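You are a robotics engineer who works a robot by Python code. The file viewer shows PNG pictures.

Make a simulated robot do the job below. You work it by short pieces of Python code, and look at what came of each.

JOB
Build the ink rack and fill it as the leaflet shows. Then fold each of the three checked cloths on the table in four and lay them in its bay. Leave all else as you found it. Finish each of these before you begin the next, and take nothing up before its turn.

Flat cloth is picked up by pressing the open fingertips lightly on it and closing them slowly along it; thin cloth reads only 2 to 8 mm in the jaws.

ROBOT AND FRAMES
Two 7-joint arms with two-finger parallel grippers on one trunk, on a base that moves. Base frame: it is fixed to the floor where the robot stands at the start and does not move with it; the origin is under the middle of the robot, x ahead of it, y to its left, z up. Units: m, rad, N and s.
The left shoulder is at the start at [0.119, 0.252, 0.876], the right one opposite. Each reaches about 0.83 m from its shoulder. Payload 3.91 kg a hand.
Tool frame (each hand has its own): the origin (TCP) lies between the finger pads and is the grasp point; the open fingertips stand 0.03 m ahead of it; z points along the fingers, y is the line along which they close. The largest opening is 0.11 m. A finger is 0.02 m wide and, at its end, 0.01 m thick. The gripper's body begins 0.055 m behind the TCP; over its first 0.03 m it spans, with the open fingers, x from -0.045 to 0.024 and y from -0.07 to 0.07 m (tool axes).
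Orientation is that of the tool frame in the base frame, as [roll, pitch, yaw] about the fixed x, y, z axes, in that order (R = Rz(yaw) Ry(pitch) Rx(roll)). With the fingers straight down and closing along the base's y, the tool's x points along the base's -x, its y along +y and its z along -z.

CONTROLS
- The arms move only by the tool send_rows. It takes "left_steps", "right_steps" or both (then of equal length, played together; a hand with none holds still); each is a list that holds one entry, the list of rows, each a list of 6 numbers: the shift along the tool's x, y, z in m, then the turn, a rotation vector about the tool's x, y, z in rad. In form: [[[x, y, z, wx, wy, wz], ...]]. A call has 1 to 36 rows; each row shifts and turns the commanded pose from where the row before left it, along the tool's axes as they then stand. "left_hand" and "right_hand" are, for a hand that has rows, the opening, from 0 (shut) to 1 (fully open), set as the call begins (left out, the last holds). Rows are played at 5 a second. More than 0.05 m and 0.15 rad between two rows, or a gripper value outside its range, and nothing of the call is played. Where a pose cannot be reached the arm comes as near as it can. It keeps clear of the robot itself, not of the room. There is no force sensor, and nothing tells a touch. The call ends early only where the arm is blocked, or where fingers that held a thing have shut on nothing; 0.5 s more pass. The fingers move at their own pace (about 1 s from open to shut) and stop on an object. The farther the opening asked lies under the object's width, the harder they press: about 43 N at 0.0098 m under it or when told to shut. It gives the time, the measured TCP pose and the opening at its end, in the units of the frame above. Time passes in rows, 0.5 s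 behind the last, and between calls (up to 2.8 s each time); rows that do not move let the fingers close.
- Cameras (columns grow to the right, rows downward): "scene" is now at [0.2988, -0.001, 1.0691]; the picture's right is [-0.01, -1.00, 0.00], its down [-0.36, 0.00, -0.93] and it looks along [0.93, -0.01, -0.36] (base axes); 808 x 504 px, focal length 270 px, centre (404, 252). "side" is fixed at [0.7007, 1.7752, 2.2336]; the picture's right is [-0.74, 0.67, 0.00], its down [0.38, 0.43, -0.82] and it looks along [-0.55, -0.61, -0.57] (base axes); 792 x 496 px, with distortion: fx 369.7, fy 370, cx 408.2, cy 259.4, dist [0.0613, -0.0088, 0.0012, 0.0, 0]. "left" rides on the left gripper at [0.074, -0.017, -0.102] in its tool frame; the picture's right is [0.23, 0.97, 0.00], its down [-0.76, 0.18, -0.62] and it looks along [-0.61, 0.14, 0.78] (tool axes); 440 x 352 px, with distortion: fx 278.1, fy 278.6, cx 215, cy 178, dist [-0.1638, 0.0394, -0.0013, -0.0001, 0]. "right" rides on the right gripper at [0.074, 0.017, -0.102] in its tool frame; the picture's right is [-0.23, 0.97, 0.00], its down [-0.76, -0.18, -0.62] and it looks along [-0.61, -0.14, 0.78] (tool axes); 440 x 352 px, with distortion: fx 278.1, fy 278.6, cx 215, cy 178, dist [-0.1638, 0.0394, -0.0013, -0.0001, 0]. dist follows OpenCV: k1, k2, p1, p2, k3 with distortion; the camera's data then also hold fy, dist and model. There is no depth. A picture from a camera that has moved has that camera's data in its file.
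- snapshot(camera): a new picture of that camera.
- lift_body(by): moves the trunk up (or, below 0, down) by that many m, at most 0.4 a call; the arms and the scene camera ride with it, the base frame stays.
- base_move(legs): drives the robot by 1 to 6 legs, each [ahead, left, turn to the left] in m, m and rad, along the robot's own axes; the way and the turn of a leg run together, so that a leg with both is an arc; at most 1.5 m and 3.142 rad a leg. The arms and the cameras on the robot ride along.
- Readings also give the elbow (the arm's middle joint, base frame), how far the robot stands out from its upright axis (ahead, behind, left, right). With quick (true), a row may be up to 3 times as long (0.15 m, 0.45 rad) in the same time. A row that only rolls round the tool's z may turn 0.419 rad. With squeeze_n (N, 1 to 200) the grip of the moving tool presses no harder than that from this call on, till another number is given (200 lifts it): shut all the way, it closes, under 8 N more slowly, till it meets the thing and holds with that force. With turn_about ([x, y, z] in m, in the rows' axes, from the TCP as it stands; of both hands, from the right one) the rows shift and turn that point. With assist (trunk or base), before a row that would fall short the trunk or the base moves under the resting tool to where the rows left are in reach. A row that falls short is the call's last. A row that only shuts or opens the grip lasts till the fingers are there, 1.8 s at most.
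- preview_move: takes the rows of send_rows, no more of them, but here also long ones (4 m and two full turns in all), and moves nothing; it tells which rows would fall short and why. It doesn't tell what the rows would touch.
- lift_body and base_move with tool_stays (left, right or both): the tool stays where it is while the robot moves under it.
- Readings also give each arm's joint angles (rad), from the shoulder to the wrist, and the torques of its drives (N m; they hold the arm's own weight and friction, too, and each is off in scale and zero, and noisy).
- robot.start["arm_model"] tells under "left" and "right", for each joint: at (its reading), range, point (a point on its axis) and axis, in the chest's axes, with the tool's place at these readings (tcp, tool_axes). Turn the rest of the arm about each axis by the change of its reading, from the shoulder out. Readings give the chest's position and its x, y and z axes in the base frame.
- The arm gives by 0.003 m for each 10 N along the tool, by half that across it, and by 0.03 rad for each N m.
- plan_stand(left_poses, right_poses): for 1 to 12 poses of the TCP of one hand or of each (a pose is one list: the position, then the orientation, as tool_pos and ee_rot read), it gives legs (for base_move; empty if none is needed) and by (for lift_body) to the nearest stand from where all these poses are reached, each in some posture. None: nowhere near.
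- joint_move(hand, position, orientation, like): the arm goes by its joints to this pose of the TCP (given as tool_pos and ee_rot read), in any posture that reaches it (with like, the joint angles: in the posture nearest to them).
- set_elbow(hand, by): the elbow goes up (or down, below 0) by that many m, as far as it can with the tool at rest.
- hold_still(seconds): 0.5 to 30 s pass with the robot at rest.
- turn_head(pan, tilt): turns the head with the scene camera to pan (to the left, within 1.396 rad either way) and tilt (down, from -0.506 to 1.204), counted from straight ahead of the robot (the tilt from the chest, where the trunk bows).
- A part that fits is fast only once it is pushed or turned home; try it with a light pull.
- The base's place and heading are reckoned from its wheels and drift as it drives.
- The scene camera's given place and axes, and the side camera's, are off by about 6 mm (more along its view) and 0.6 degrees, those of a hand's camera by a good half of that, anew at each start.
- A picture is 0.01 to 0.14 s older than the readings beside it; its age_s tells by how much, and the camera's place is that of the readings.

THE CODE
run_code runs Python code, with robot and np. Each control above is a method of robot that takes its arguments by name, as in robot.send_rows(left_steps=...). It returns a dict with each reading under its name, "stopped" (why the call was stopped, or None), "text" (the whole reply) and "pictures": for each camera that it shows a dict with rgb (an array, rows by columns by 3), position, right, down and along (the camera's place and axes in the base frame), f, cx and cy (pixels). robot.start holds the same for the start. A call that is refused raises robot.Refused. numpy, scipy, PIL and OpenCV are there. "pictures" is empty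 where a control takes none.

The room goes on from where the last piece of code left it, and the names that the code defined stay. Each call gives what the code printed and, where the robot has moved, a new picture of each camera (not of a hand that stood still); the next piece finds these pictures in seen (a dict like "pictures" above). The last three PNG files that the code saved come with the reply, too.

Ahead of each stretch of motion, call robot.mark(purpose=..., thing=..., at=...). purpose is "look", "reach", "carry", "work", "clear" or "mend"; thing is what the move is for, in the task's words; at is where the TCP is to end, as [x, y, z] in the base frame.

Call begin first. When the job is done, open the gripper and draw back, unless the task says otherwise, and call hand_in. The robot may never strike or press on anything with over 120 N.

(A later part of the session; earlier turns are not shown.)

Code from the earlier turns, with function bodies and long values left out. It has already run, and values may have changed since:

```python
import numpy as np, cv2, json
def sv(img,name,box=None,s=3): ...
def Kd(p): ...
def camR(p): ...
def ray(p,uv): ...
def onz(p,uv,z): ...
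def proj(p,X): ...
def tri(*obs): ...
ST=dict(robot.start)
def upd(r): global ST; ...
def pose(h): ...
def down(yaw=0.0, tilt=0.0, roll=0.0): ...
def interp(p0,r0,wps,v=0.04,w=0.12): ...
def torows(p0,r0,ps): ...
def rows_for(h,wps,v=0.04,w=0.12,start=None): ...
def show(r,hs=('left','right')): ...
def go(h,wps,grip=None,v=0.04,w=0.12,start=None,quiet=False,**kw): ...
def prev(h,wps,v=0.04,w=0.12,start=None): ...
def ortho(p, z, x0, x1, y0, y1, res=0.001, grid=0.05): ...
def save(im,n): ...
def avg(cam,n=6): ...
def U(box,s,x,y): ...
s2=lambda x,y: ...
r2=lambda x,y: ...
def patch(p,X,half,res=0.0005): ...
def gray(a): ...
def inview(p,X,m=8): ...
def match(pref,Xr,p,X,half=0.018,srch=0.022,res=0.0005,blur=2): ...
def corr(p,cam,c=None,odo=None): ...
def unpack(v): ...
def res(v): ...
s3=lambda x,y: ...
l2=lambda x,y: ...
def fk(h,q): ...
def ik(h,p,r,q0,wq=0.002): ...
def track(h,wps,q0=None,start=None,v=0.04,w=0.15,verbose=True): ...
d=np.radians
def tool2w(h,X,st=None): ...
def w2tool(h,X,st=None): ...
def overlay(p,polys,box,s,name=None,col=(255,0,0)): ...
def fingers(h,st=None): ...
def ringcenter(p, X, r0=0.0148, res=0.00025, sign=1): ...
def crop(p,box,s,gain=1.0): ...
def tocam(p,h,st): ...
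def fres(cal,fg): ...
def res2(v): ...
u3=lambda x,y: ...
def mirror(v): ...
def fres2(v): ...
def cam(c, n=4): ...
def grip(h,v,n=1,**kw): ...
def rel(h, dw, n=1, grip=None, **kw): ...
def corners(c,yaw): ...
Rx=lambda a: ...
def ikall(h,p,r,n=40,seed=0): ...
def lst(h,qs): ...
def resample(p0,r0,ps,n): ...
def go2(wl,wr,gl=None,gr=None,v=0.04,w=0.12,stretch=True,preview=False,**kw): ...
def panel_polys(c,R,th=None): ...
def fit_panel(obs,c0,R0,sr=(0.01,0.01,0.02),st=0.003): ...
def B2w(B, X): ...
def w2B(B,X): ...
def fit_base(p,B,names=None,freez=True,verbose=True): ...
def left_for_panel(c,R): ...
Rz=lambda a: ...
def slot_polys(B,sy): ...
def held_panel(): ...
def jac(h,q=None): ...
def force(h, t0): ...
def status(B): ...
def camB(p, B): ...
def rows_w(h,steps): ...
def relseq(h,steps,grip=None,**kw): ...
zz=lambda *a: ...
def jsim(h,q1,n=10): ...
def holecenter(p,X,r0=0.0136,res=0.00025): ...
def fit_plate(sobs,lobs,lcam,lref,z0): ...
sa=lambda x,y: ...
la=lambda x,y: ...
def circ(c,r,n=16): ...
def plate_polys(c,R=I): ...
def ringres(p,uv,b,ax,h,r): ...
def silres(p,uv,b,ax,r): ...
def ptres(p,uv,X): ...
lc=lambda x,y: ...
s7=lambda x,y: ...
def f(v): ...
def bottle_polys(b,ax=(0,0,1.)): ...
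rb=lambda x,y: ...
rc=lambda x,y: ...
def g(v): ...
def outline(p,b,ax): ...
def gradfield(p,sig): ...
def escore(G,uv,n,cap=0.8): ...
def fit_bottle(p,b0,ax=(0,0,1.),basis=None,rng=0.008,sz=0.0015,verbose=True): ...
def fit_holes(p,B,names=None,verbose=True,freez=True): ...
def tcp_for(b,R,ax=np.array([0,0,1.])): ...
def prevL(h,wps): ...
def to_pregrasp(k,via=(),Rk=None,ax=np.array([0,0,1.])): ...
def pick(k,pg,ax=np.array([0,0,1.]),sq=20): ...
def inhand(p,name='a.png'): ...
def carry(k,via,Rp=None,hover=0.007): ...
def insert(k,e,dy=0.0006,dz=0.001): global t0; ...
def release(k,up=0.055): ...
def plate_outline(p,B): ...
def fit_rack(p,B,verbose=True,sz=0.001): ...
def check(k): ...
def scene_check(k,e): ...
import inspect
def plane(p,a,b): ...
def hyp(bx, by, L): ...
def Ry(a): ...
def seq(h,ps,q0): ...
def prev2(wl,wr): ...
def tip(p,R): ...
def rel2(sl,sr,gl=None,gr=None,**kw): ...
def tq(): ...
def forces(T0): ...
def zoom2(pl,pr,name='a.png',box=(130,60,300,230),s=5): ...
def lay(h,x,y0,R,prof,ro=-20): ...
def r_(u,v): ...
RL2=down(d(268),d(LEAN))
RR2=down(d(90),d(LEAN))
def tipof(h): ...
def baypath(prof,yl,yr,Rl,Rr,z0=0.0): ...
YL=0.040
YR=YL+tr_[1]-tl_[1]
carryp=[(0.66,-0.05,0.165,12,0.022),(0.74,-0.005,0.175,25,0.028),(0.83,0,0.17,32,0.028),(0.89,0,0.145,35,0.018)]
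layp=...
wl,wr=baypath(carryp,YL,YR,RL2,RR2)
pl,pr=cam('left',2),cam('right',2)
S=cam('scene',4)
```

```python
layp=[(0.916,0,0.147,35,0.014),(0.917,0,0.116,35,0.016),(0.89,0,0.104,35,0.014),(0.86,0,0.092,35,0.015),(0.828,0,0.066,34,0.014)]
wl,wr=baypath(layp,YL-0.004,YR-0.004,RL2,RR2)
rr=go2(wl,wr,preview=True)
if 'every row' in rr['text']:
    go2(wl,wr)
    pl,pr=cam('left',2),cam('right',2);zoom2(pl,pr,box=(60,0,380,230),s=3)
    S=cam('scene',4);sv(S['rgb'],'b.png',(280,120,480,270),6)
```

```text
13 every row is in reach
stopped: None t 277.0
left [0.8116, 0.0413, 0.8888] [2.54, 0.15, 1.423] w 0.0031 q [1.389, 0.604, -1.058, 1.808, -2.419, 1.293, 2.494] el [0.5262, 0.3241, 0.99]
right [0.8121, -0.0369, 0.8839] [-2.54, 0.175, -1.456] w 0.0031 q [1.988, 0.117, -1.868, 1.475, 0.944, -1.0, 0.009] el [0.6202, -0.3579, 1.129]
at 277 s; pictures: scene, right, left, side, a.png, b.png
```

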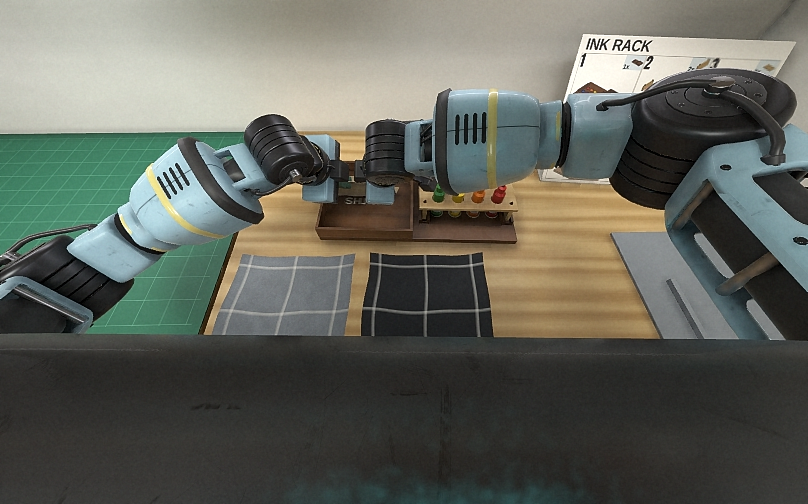

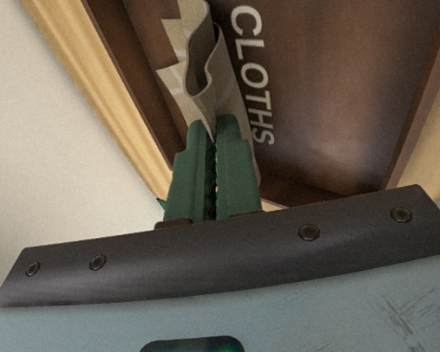

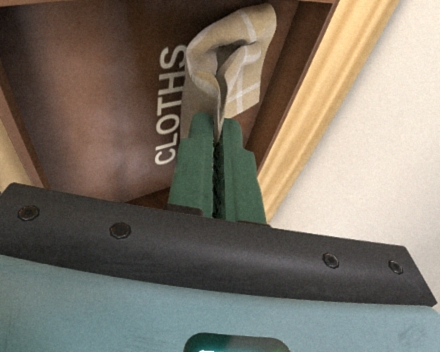

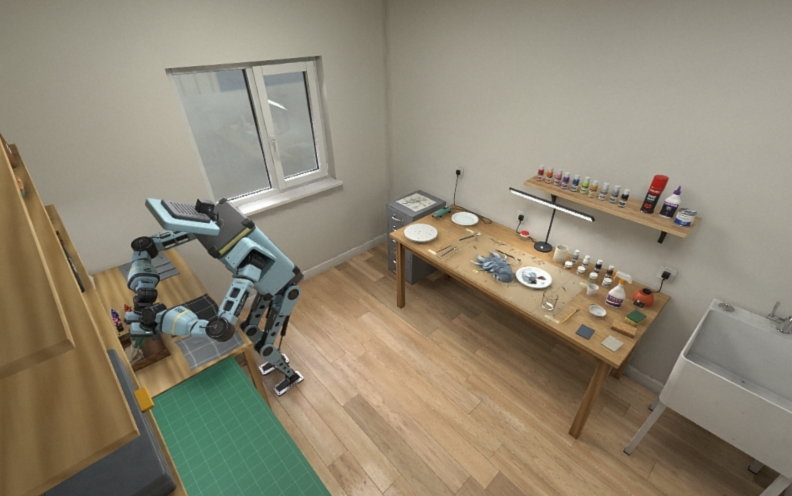

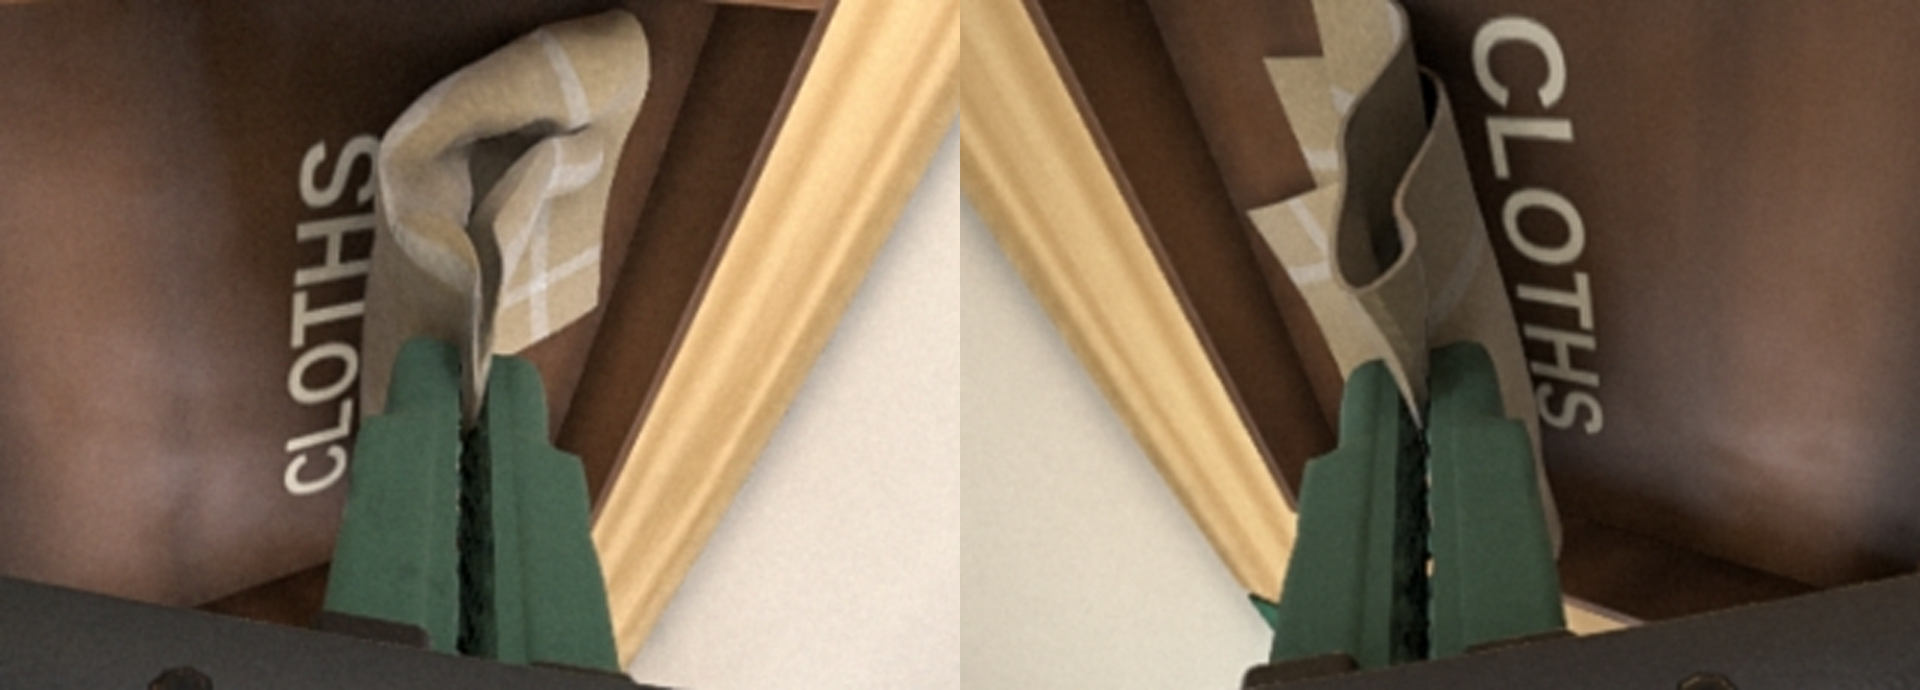

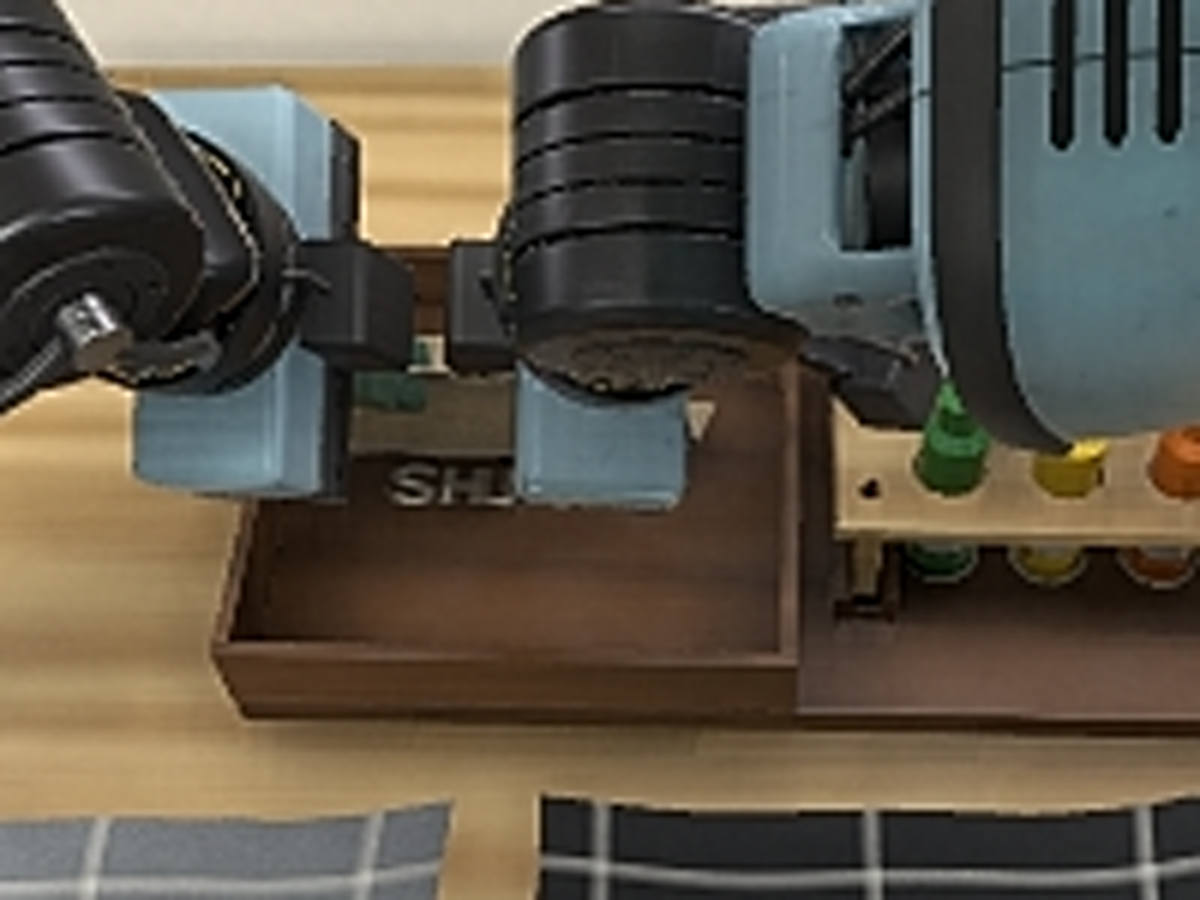

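```python
save(np.hstack([ortho(pl,0.800,0.70,0.96,-0.13,0.12,0.0004,0.02),ortho(pr,0.797,0.70,0.96,-0.13,0.12,0.0004,0.02)]),'b.png')
layp=[(0.806,0,0.042,33,0.012),(0.793,0,0.021,32,0.010)]
wl,wr=baypath(layp,YL-0.004,YR-0.004,RL2,RR2)
go2(wl,wr)
pl,pr=cam('left',2),cam('right',2);zoom2(pl,pr,box=(60,0,380,230),s=3)
save(np.hstack([ortho(pl,0.802,0.70,0.96,-0.13,0.12,0.0004,0.02),ortho(pr,0.799,0.70,0.96,-0.13,0.12,0.0004,0.02)]),'c.png')
```

```text
stopped: None t 278.8
left [0.7778, 0.0418, 0.8439] [2.578, 0.166, 1.434] w 0.0031 q [1.3, 0.642, -1.101, 1.869, -2.47, 1.253, 2.562] el [0.5049, 0.3338, 0.9732]
right [0.777, -0.0381, 0.8409] [-2.57, 0.176, -1.461] w 0.0031 q [1.927, 0.12, -1.916, 1.55, 0.853, -1.009, 0.124] el [0.6181, -0.359, 1.1079]
at 279 s; pictures: scene, right, left, side, b.png, a.png, c.png
```

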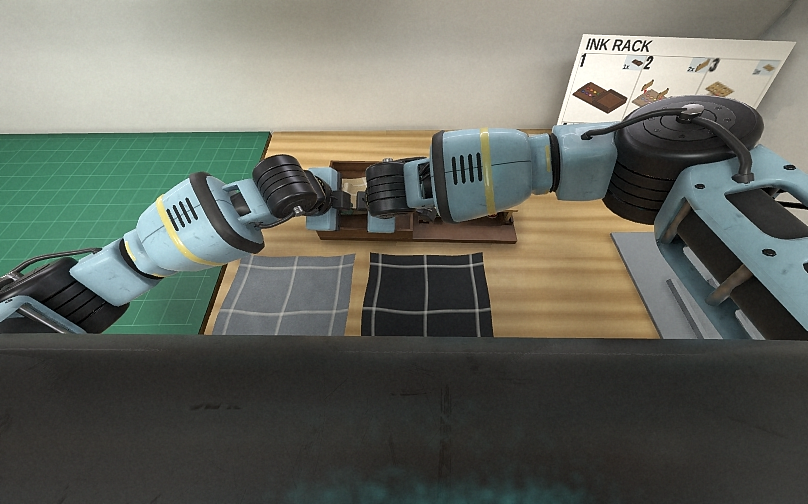

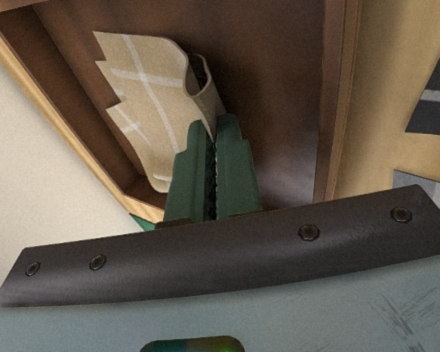

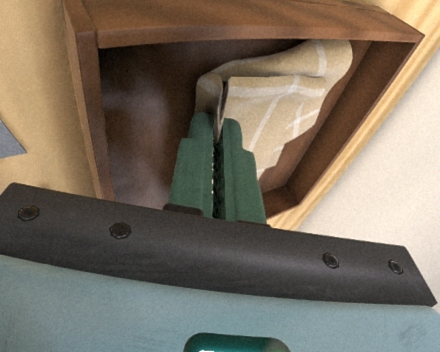

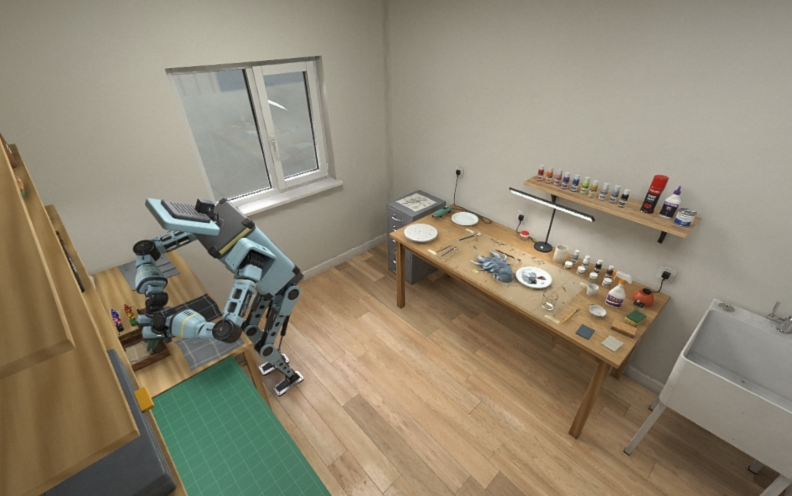

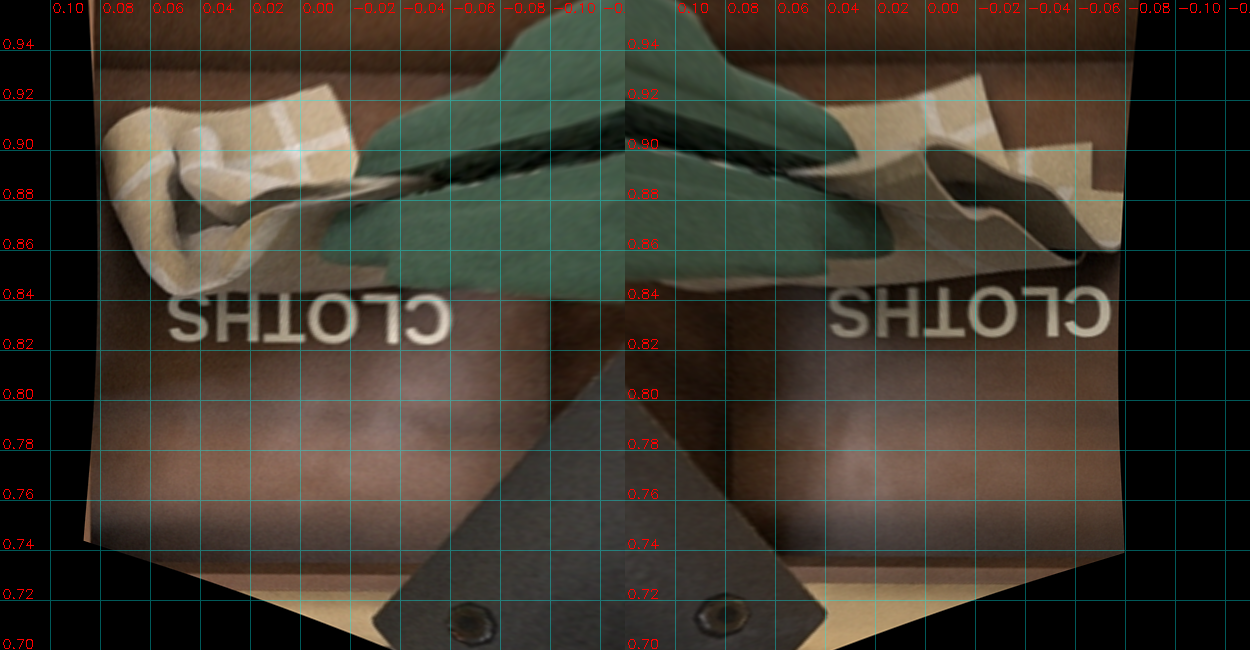

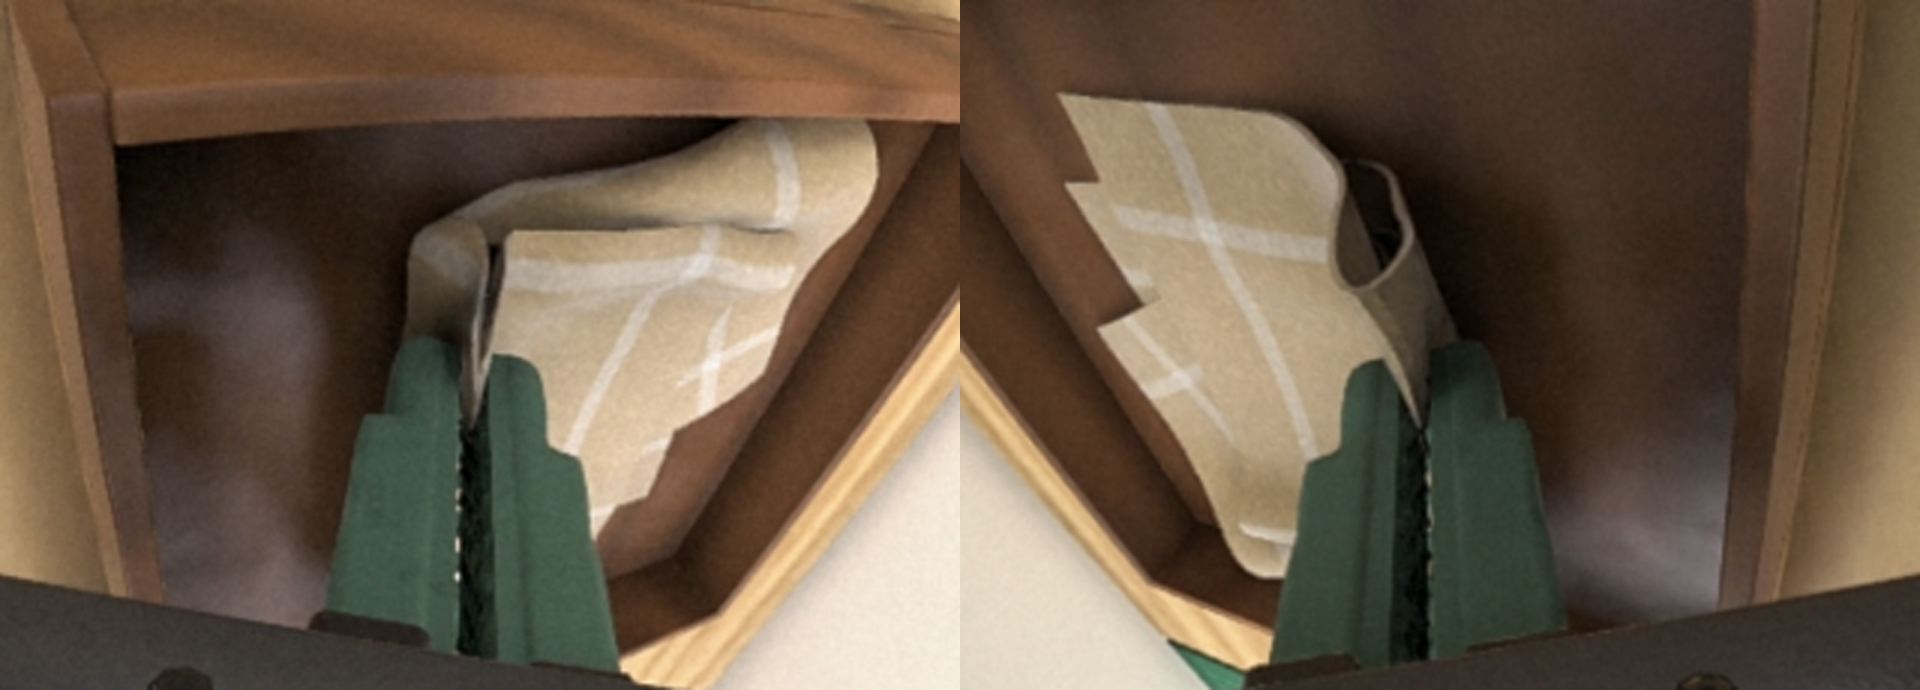

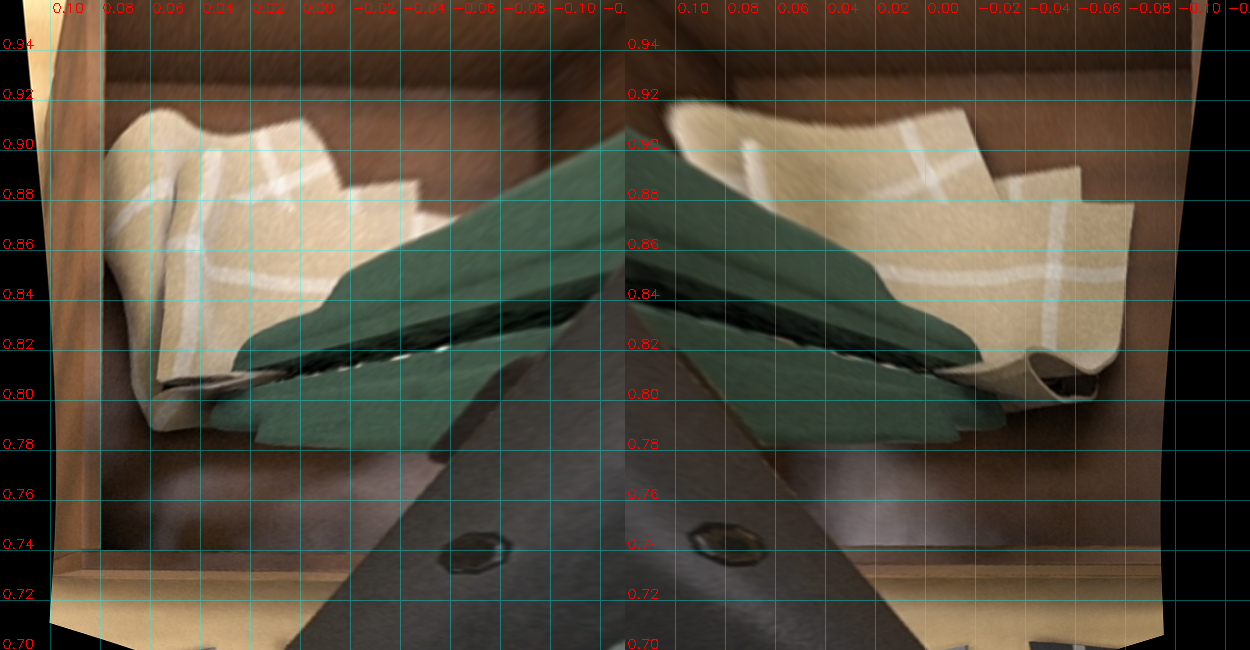

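```python
robot.mark(purpose='clear',thing='beige checked cloth',at=[0.765,-0.04,0.90])
rel2([[0,0,0]],[[0,0,0]],0.02/0.11,0.02/0.11)
wl,wr=baypath([(0.779,0,0.023,32,0.008),(0.768,0,0.045,28,0.014),(0.775,0,0.085,22,0.022)],YL-0.004,YR-0.004,RL2,RR2)
wl[-1]=(wl[-1][0]+[0,0.025,0],)+wl[-1][1:];wr[-1]=(wr[-1][0]+[0,-0.01,0],)+wr[-1][1:]
go2(wl,wr)
pl,pr=cam('left',2),cam('right',2);zoom2(pl,pr,box=(20,0,420,230),s=2.4)
save(np.hstack([ortho(pl,0.804,0.70,0.96,-0.13,0.12,0.0004,0.02),ortho(pr,0.801,0.70,0.96,-0.13,0.12,0.0004,0.02)]),'c.png')
```

```text
stopped: None t 279.3
left [0.7778, 0.0418, 0.8439] [2.578, 0.166, 1.434] w 0.0199 q [1.3, 0.642, -1.101, 1.869, -2.47, 1.253, 2.562] el [0.5049, 0.3338, 0.9732]
right [0.7769, -0.038, 0.8408] [-2.57, 0.178, -1.461] w 0.0202 q [1.927, 0.12, -1.916, 1.55, 0.853, -1.009, 0.122] el [0.6181, -0.359, 1.1079]
stopped: None t 281.2
left [0.7641, 0.0668, 0.911] [2.747, 0.175, 1.458] w 0.0199 q [1.433, 0.691, -1.016, 1.911, -2.161, 1.473, 2.51] el [0.5188, 0.3491, 1.01]
right [0.7647, -0.0479, 0.9061] [-2.749, 0.197, -1.489] w 0.0202 q [2.046, 0.182, -1.81, 1.599, 1.206, -1.082, -0.058] el [0.619, -0.379, 1.1489]
at 281 s; pictures: scene, right, left, side, a.png, c.png
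```

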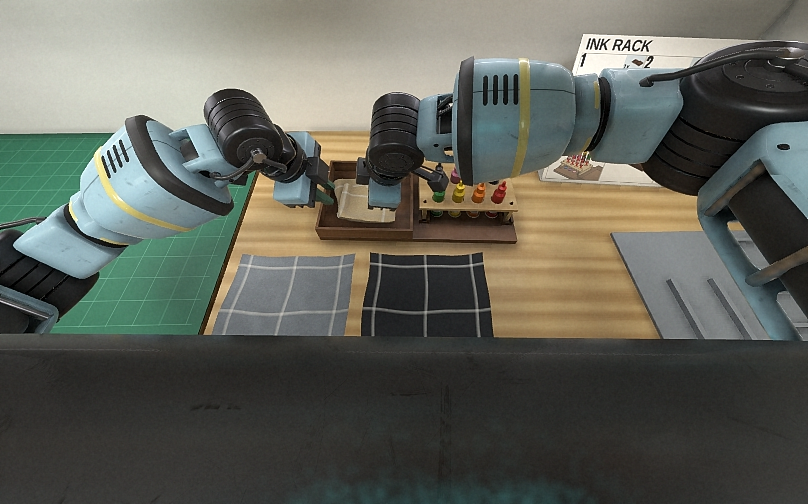

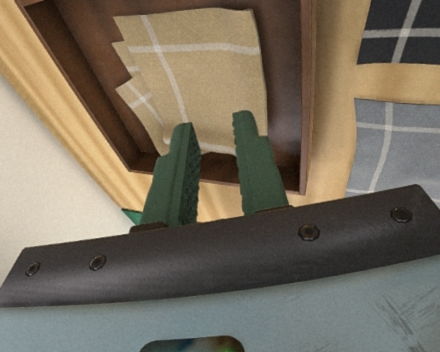

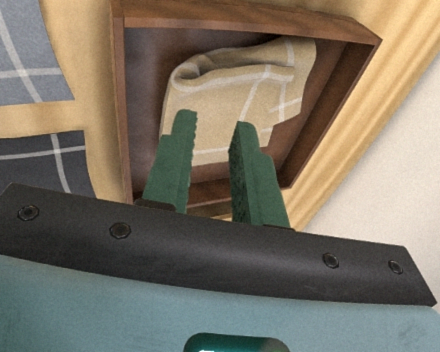

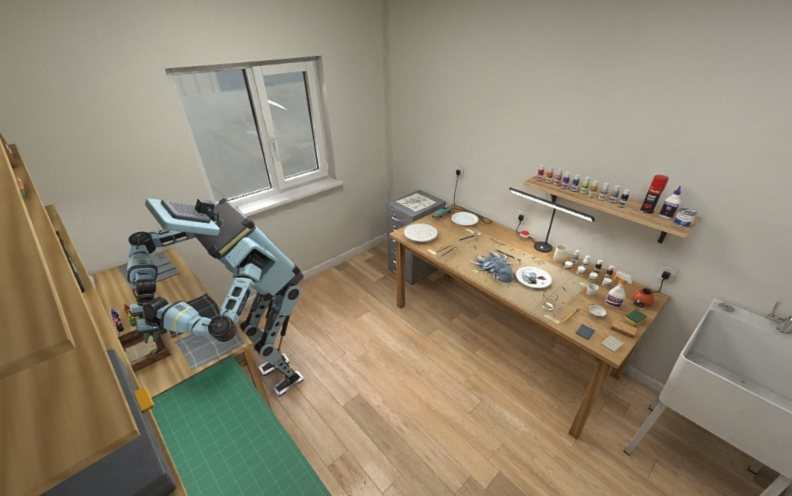

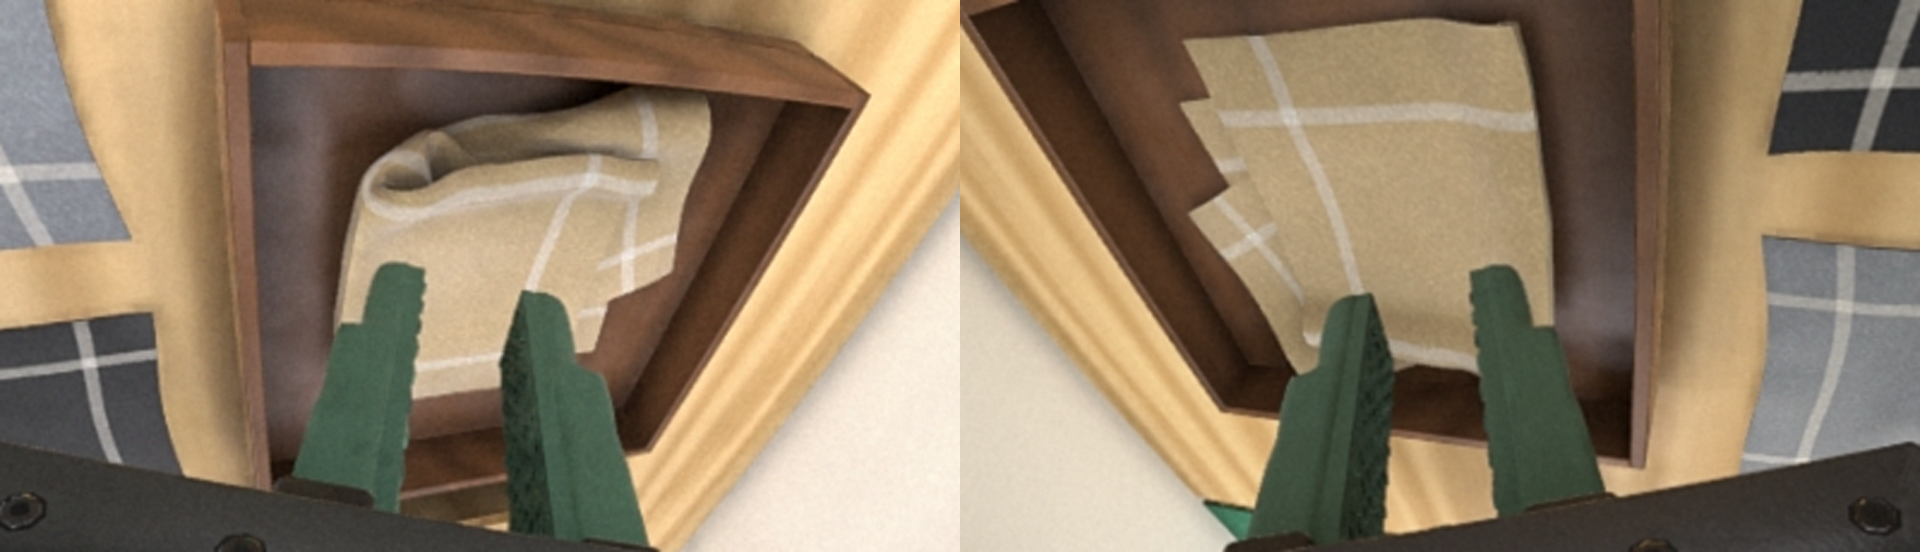

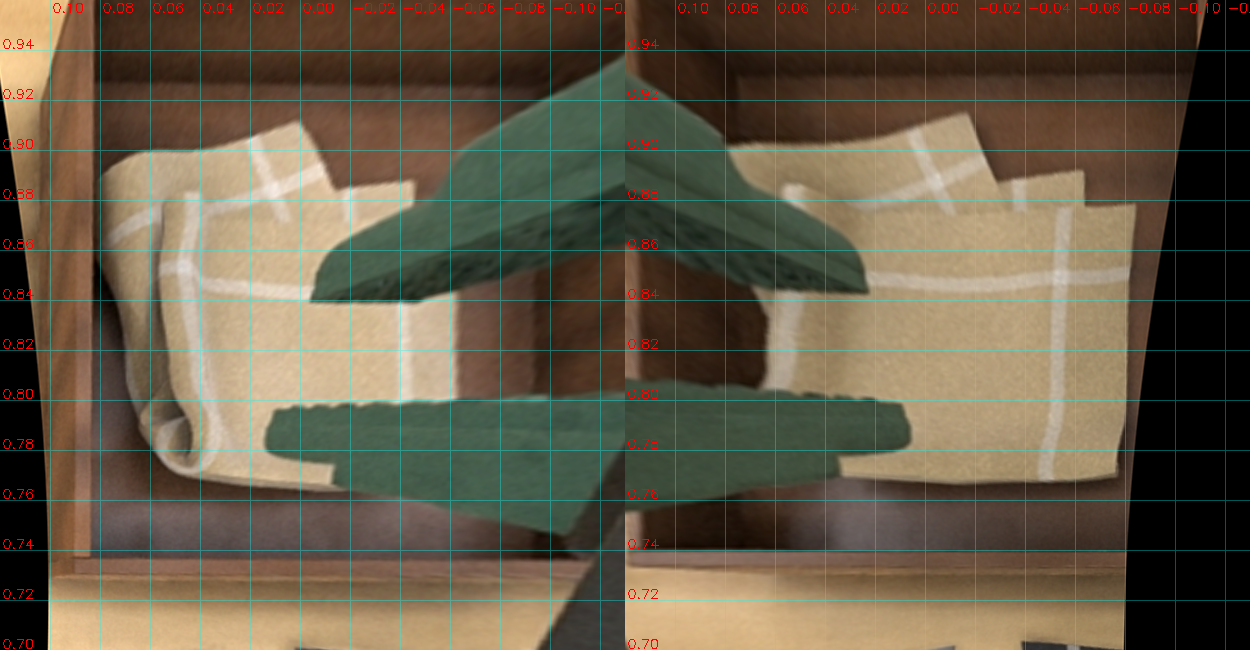

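```python
RM=Ry(d(-16))*down(d(270),d(2))
wl=[tip([0.86,0.02,0.86],Ry(d(-18))*down(d(269),d(6))),tip([0.908,-0.003,0.825],RM)+(0.025,),tip([0.908,-0.004,0.809],RM)+(0.01,)]
wr=[tip([0.72,-0.10,0.905],Ry(d(-14))*down(d(80),d(10))),tip([0.66,-0.15,0.90],Ry(d(-6))*down(d(60),d(8)))]
rr=go2(wl+[tip([0.908,-0.004,0.797],RM),tip([0.903,-0.052,0.797],RM)],wr,preview=True,stretch=False)
if 'every row' in rr['text']:
    robot.mark(purpose='mend',thing='beige checked cloth',at=list(tip([0.903,-0.05,0.80],RM)[0]))
    go2(wl,wr,gl=0.0,stretch=False)
    pl=cam('left',3);S=cam('scene',4)
    save(np.hstack([ortho(pl,0.801,0.74,0.96,-0.13,0.12,0.0004,0.02),ortho(S,0.799,0.74,0.96,-0.13,0.12,0.0004,0.02)]),'a.png')
```

```text
11 every row is in reach
stopped: None t 283.2
left [0.8997, -0.0032, 0.8378] [2.868, 0.035, 1.56] w 0.0 q [1.606, 0.15, -1.145, 0.937, -2.255, 1.363, 2.265] el [0.594, 0.1792, 1.0271]
right [0.6543, -0.1528, 0.9305] [-3.049, 0.19, -2.082] w 0.0202 q [2.084, 0.494, -1.747, 2.07, 1.374, -1.3, 0.564] el [0.5931, -0.4791, 1.1639]
at 283 s; pictures: scene, right, left, side, a.png
```

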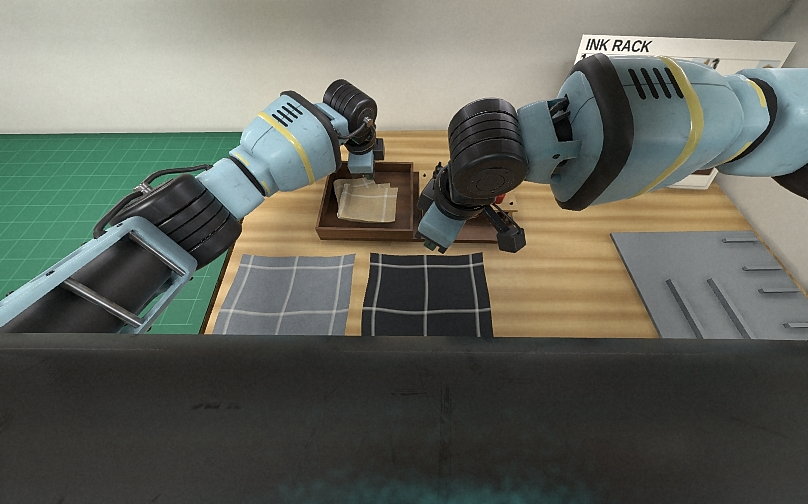

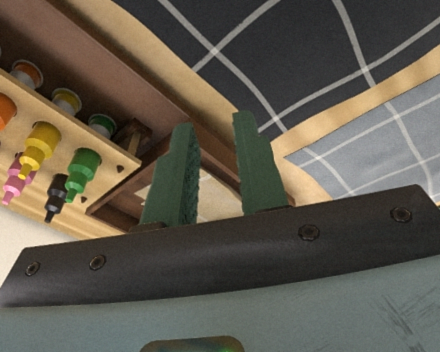

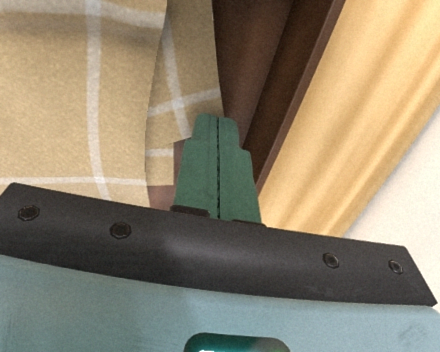

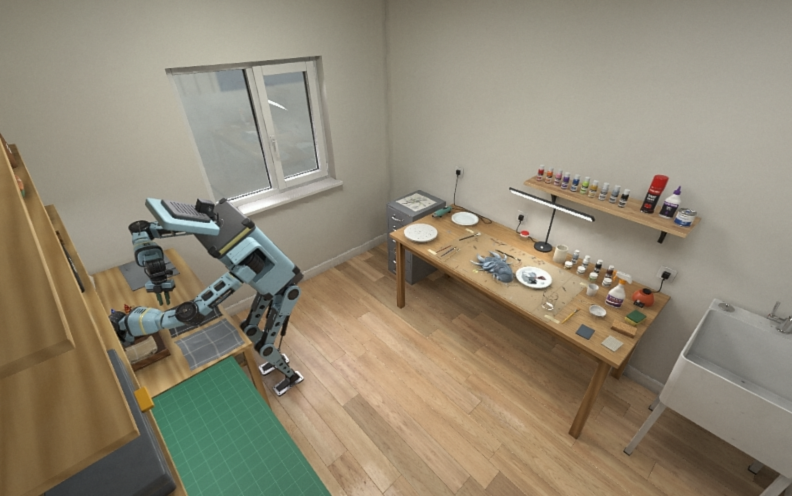

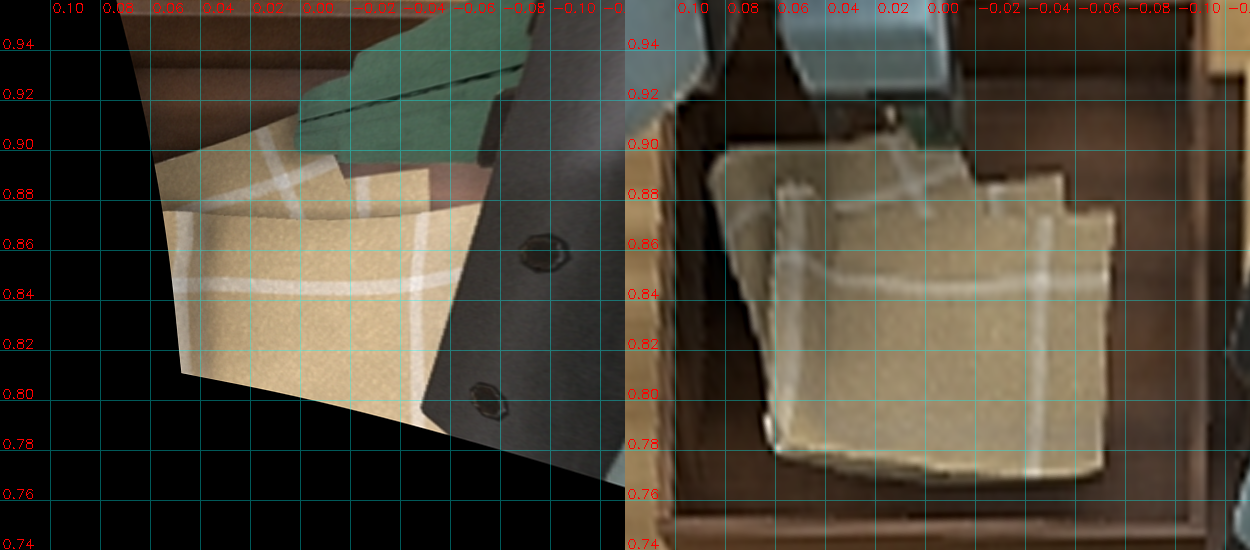

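```python
T0=tq();z0=ST['left_tool_pos'][2]
relseq('left',[[0,0.005,-0.003],[0,0,-0.004],[0,0,-0.004]]);print(force('left',T0['left']).round(1),ST['left_tool_pos'][2]-z0+0.011,tipof('left'))
```

```text
stopped: None t 284.3
left [0.8996, 0.0016, 0.832] [2.864, 0.037, 1.559] w 0.0 q [1.597, 0.157, -1.145, 0.934, -2.257, 1.347, 2.257] el [0.593, 0.182, 1.024]
tq [17.0, -0.08, 4.11, 1.6, -0.12, 0.09, 0.06]
[ 2.2  0.4 -8.5  0.1  0.3 -0. ] 0.005199999999999972 [0.9078 0.0004 0.8032]
at 284 s; pictures: scene, left, side
```

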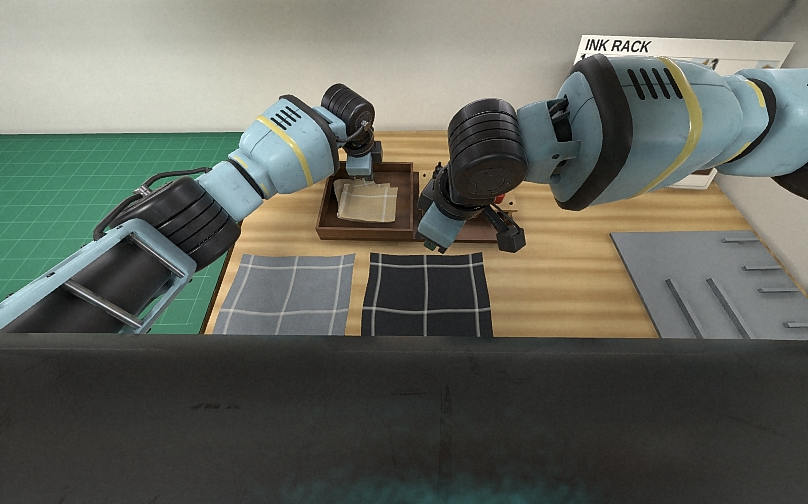

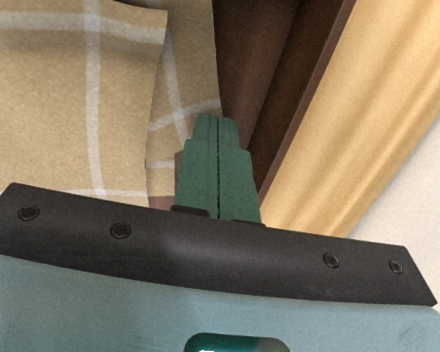

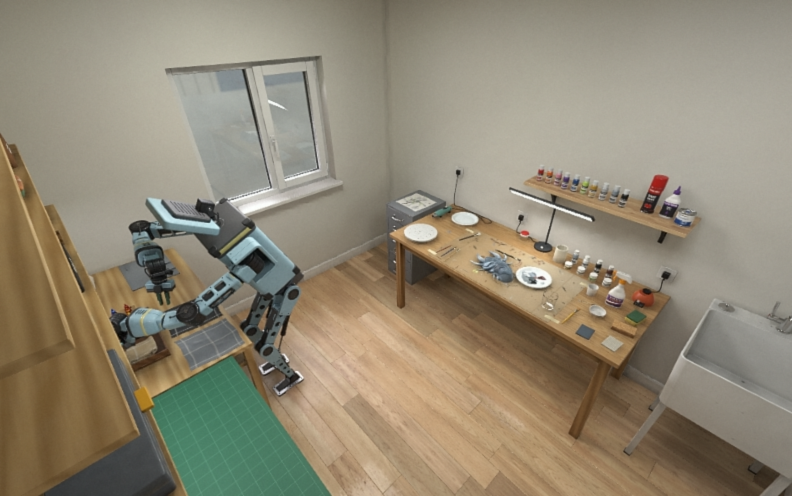

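```python
relseq('left',[[0,0,0.0034]]+[[-0.0005,-0.0065,0]]*8);print(force('left',T0['left']).round(1),tipof('left'))
pl=cam('left',3);S=cam('scene',4)
save(np.hstack([ortho(pl,0.803,0.74,0.96,-0.13,0.12,0.0004,0.02),ortho(S,0.799,0.74,0.96,-0.13,0.12,0.0004,0.02)]),'a.png')
```

```text
stopped: None t 286.3
left [0.8956, -0.0493, 0.8318] [2.866, 0.035, 1.562] w 0.0 q [1.616, 0.033, -1.164, 0.838, -2.279, 1.34, 2.3] el [0.596, 0.14, 1.0301]
tq [20.12, -2.63, 4.94, 3.09, 0.06, -0.22, 0.13]
[ 2.1 -3.2 -3.7  0.5  0.4  0.1] [ 0.9038 -0.0504  0.8029]
at 286 s; pictures: scene, left, side, a.png
```

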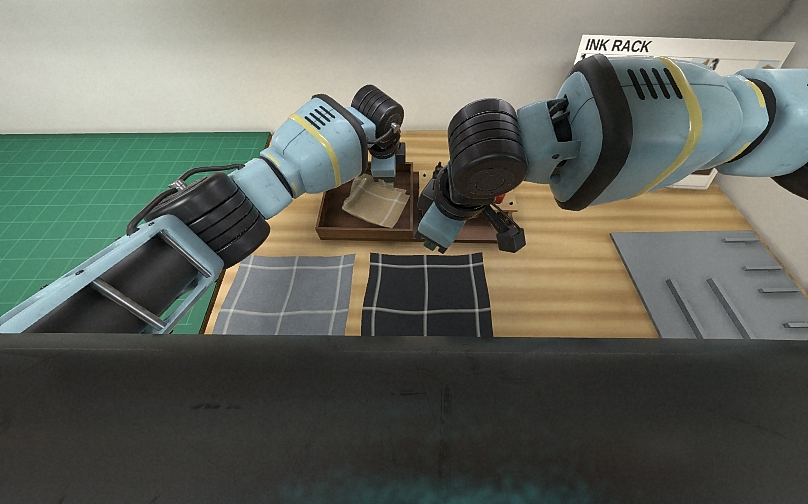

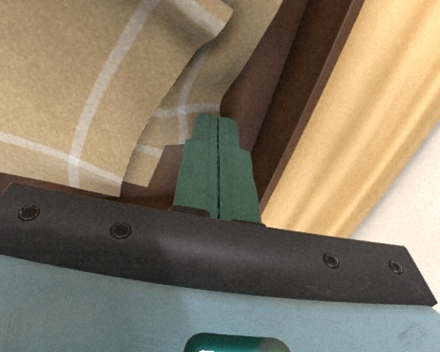

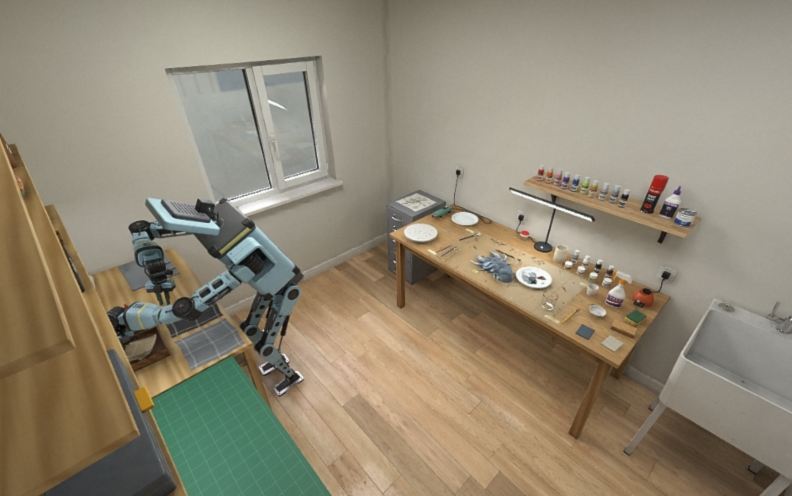

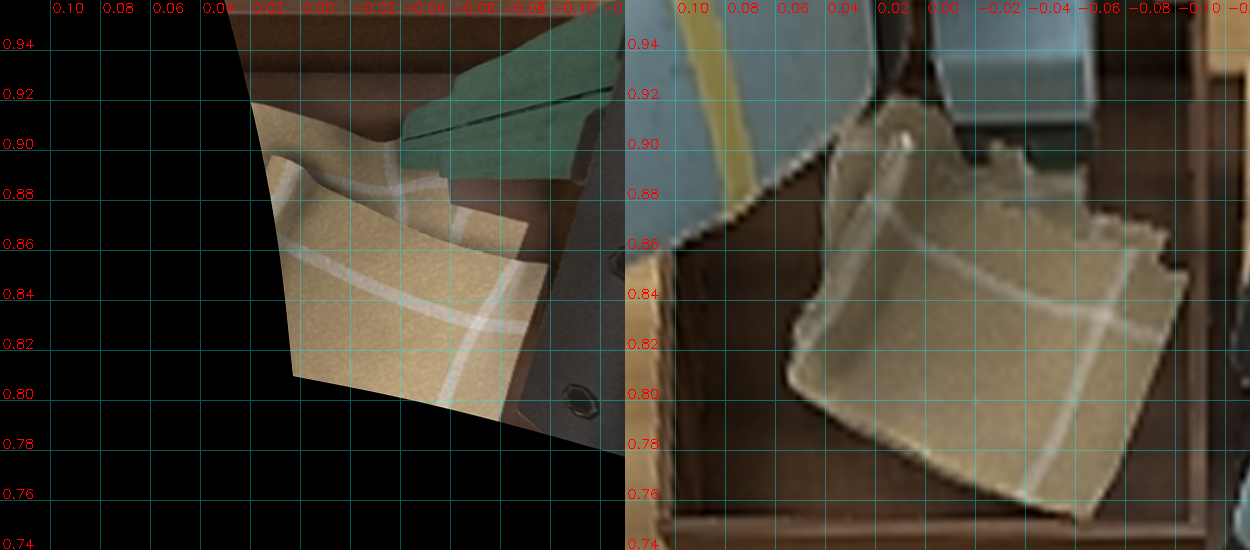

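```python
RA=down(d(168),d(-15))
wl=[tip(tipof('left')+[0,0,0.016],RM)+(0.01,),tip([0.905,-0.035,0.83],Ry(d(-15))*down(d(220),0)),tip([0.908,-0.028,0.822],RA)]
rr=prevL('left',wl+[tip([0.908,-0.028,0.802],RA)])
if 'every row' in rr['text']:
    robot.mark(purpose='mend',thing='beige checked cloth',at=list(tip([0.908,-0.028,0.804],RA)[0]))
    go('left',wl[:1],quiet=True)
    go('left',wl[1:],grip=0.032/0.11,w=0.145)
    pl=cam('left',3);S=cam('scene',4)
    save(np.hstack([ortho(pl,0.803,0.74,0.96,-0.13,0.12,0.0004,0.02),ortho(S,0.799,0.74,0.96,-0.13,0.12,0.0004,0.02)]),'a.png')
```

```text
every row is in reach
stopped: None t 290.5
left [0.8999, -0.0271, 0.8513] [3.14, -0.258, -0.213] w 0.0319 q [1.726, 0.12, -1.353, 0.88, -2.037, 1.299, 0.539] el [0.6058, 0.167, 1.0601]
at 291 s; pictures: scene, left, side, a.png
```

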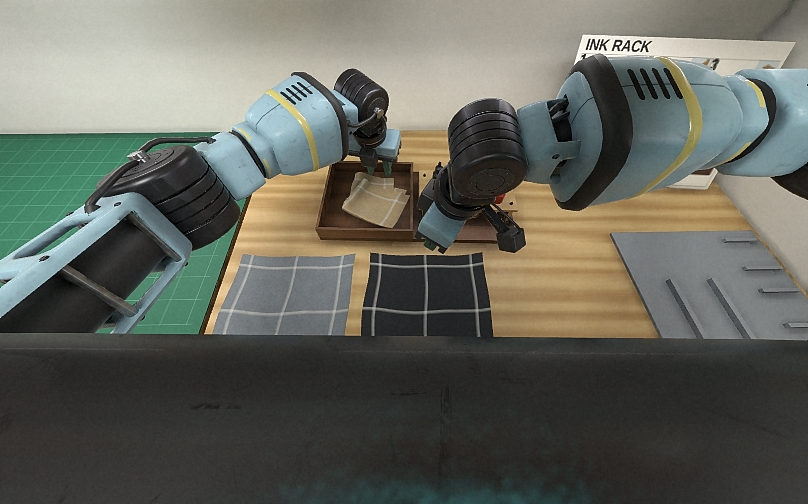

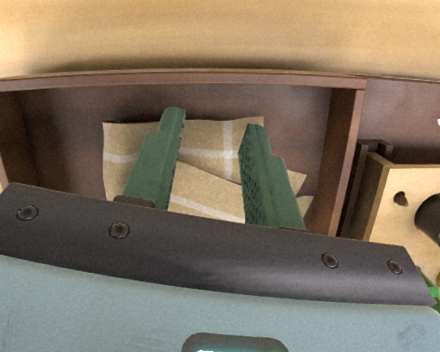

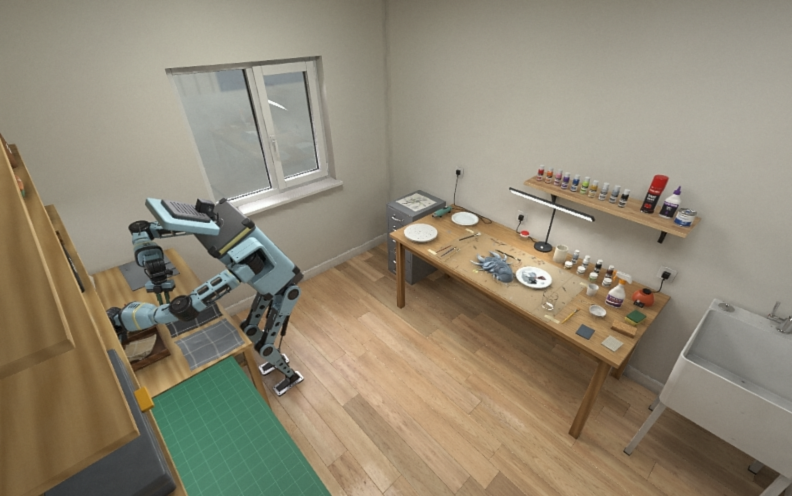

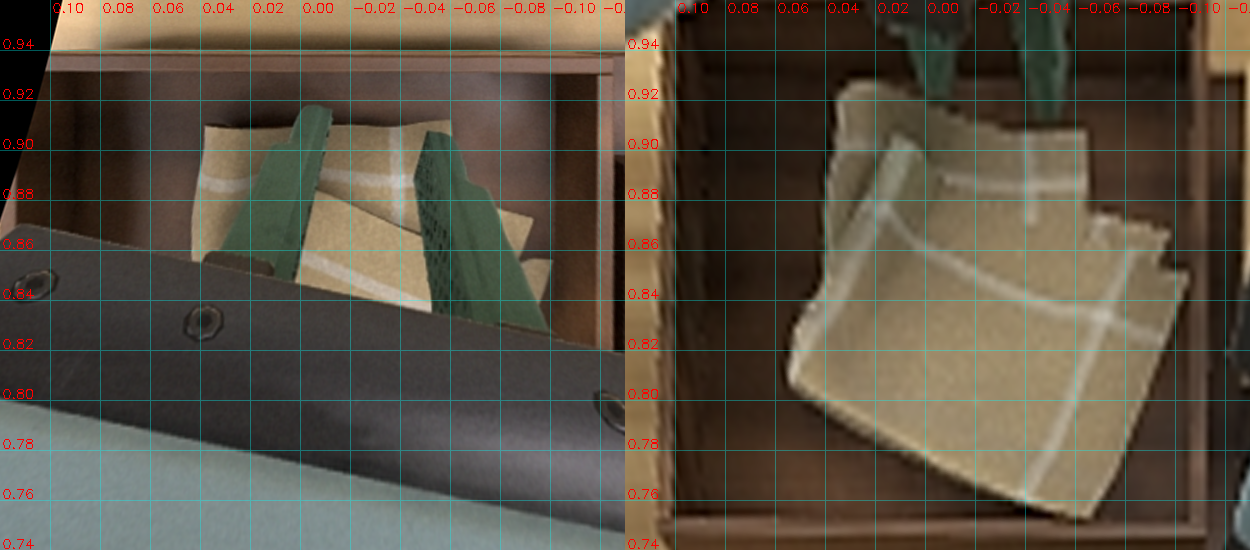

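```python
go('left',[tip([0.909,-0.035,0.810],RA)+(0.008,)]);T0=tq();z0=ST['left_tool_pos'][2]
relseq('left',zz(-.004,-.0045));F=force('left',T0['left']);print(F.round(1),ST['left_tool_pos'][2]-z0+0.0085,tipof('left'))
```

```text
stopped: None t 291.5
left [0.9017, -0.033, 0.8391] [3.14, -0.261, -0.204] w 0.0319 q [1.714, 0.089, -1.361, 0.829, -2.047, 1.269, 0.538] el [0.6049, 0.157, 1.0549]
stopped: None t 292.2
left [0.9017, -0.0328, 0.832] [-3.141, -0.262, -0.206] w 0.0319 q [1.705, 0.082, -1.363, 0.812, -2.051, 1.255, 0.531] el [0.604, 0.1551, 1.052]
tq [20.52, -2.14, 5.47, 1.37, 0.05, -0.32, -0.05]
[ 2.  -1.3 -4.6  0.   0.2 -0. ] 0.0014000000000000054 [ 0.9093 -0.0344  0.803 ]
at 292 s; pictures: scene, left, side
```

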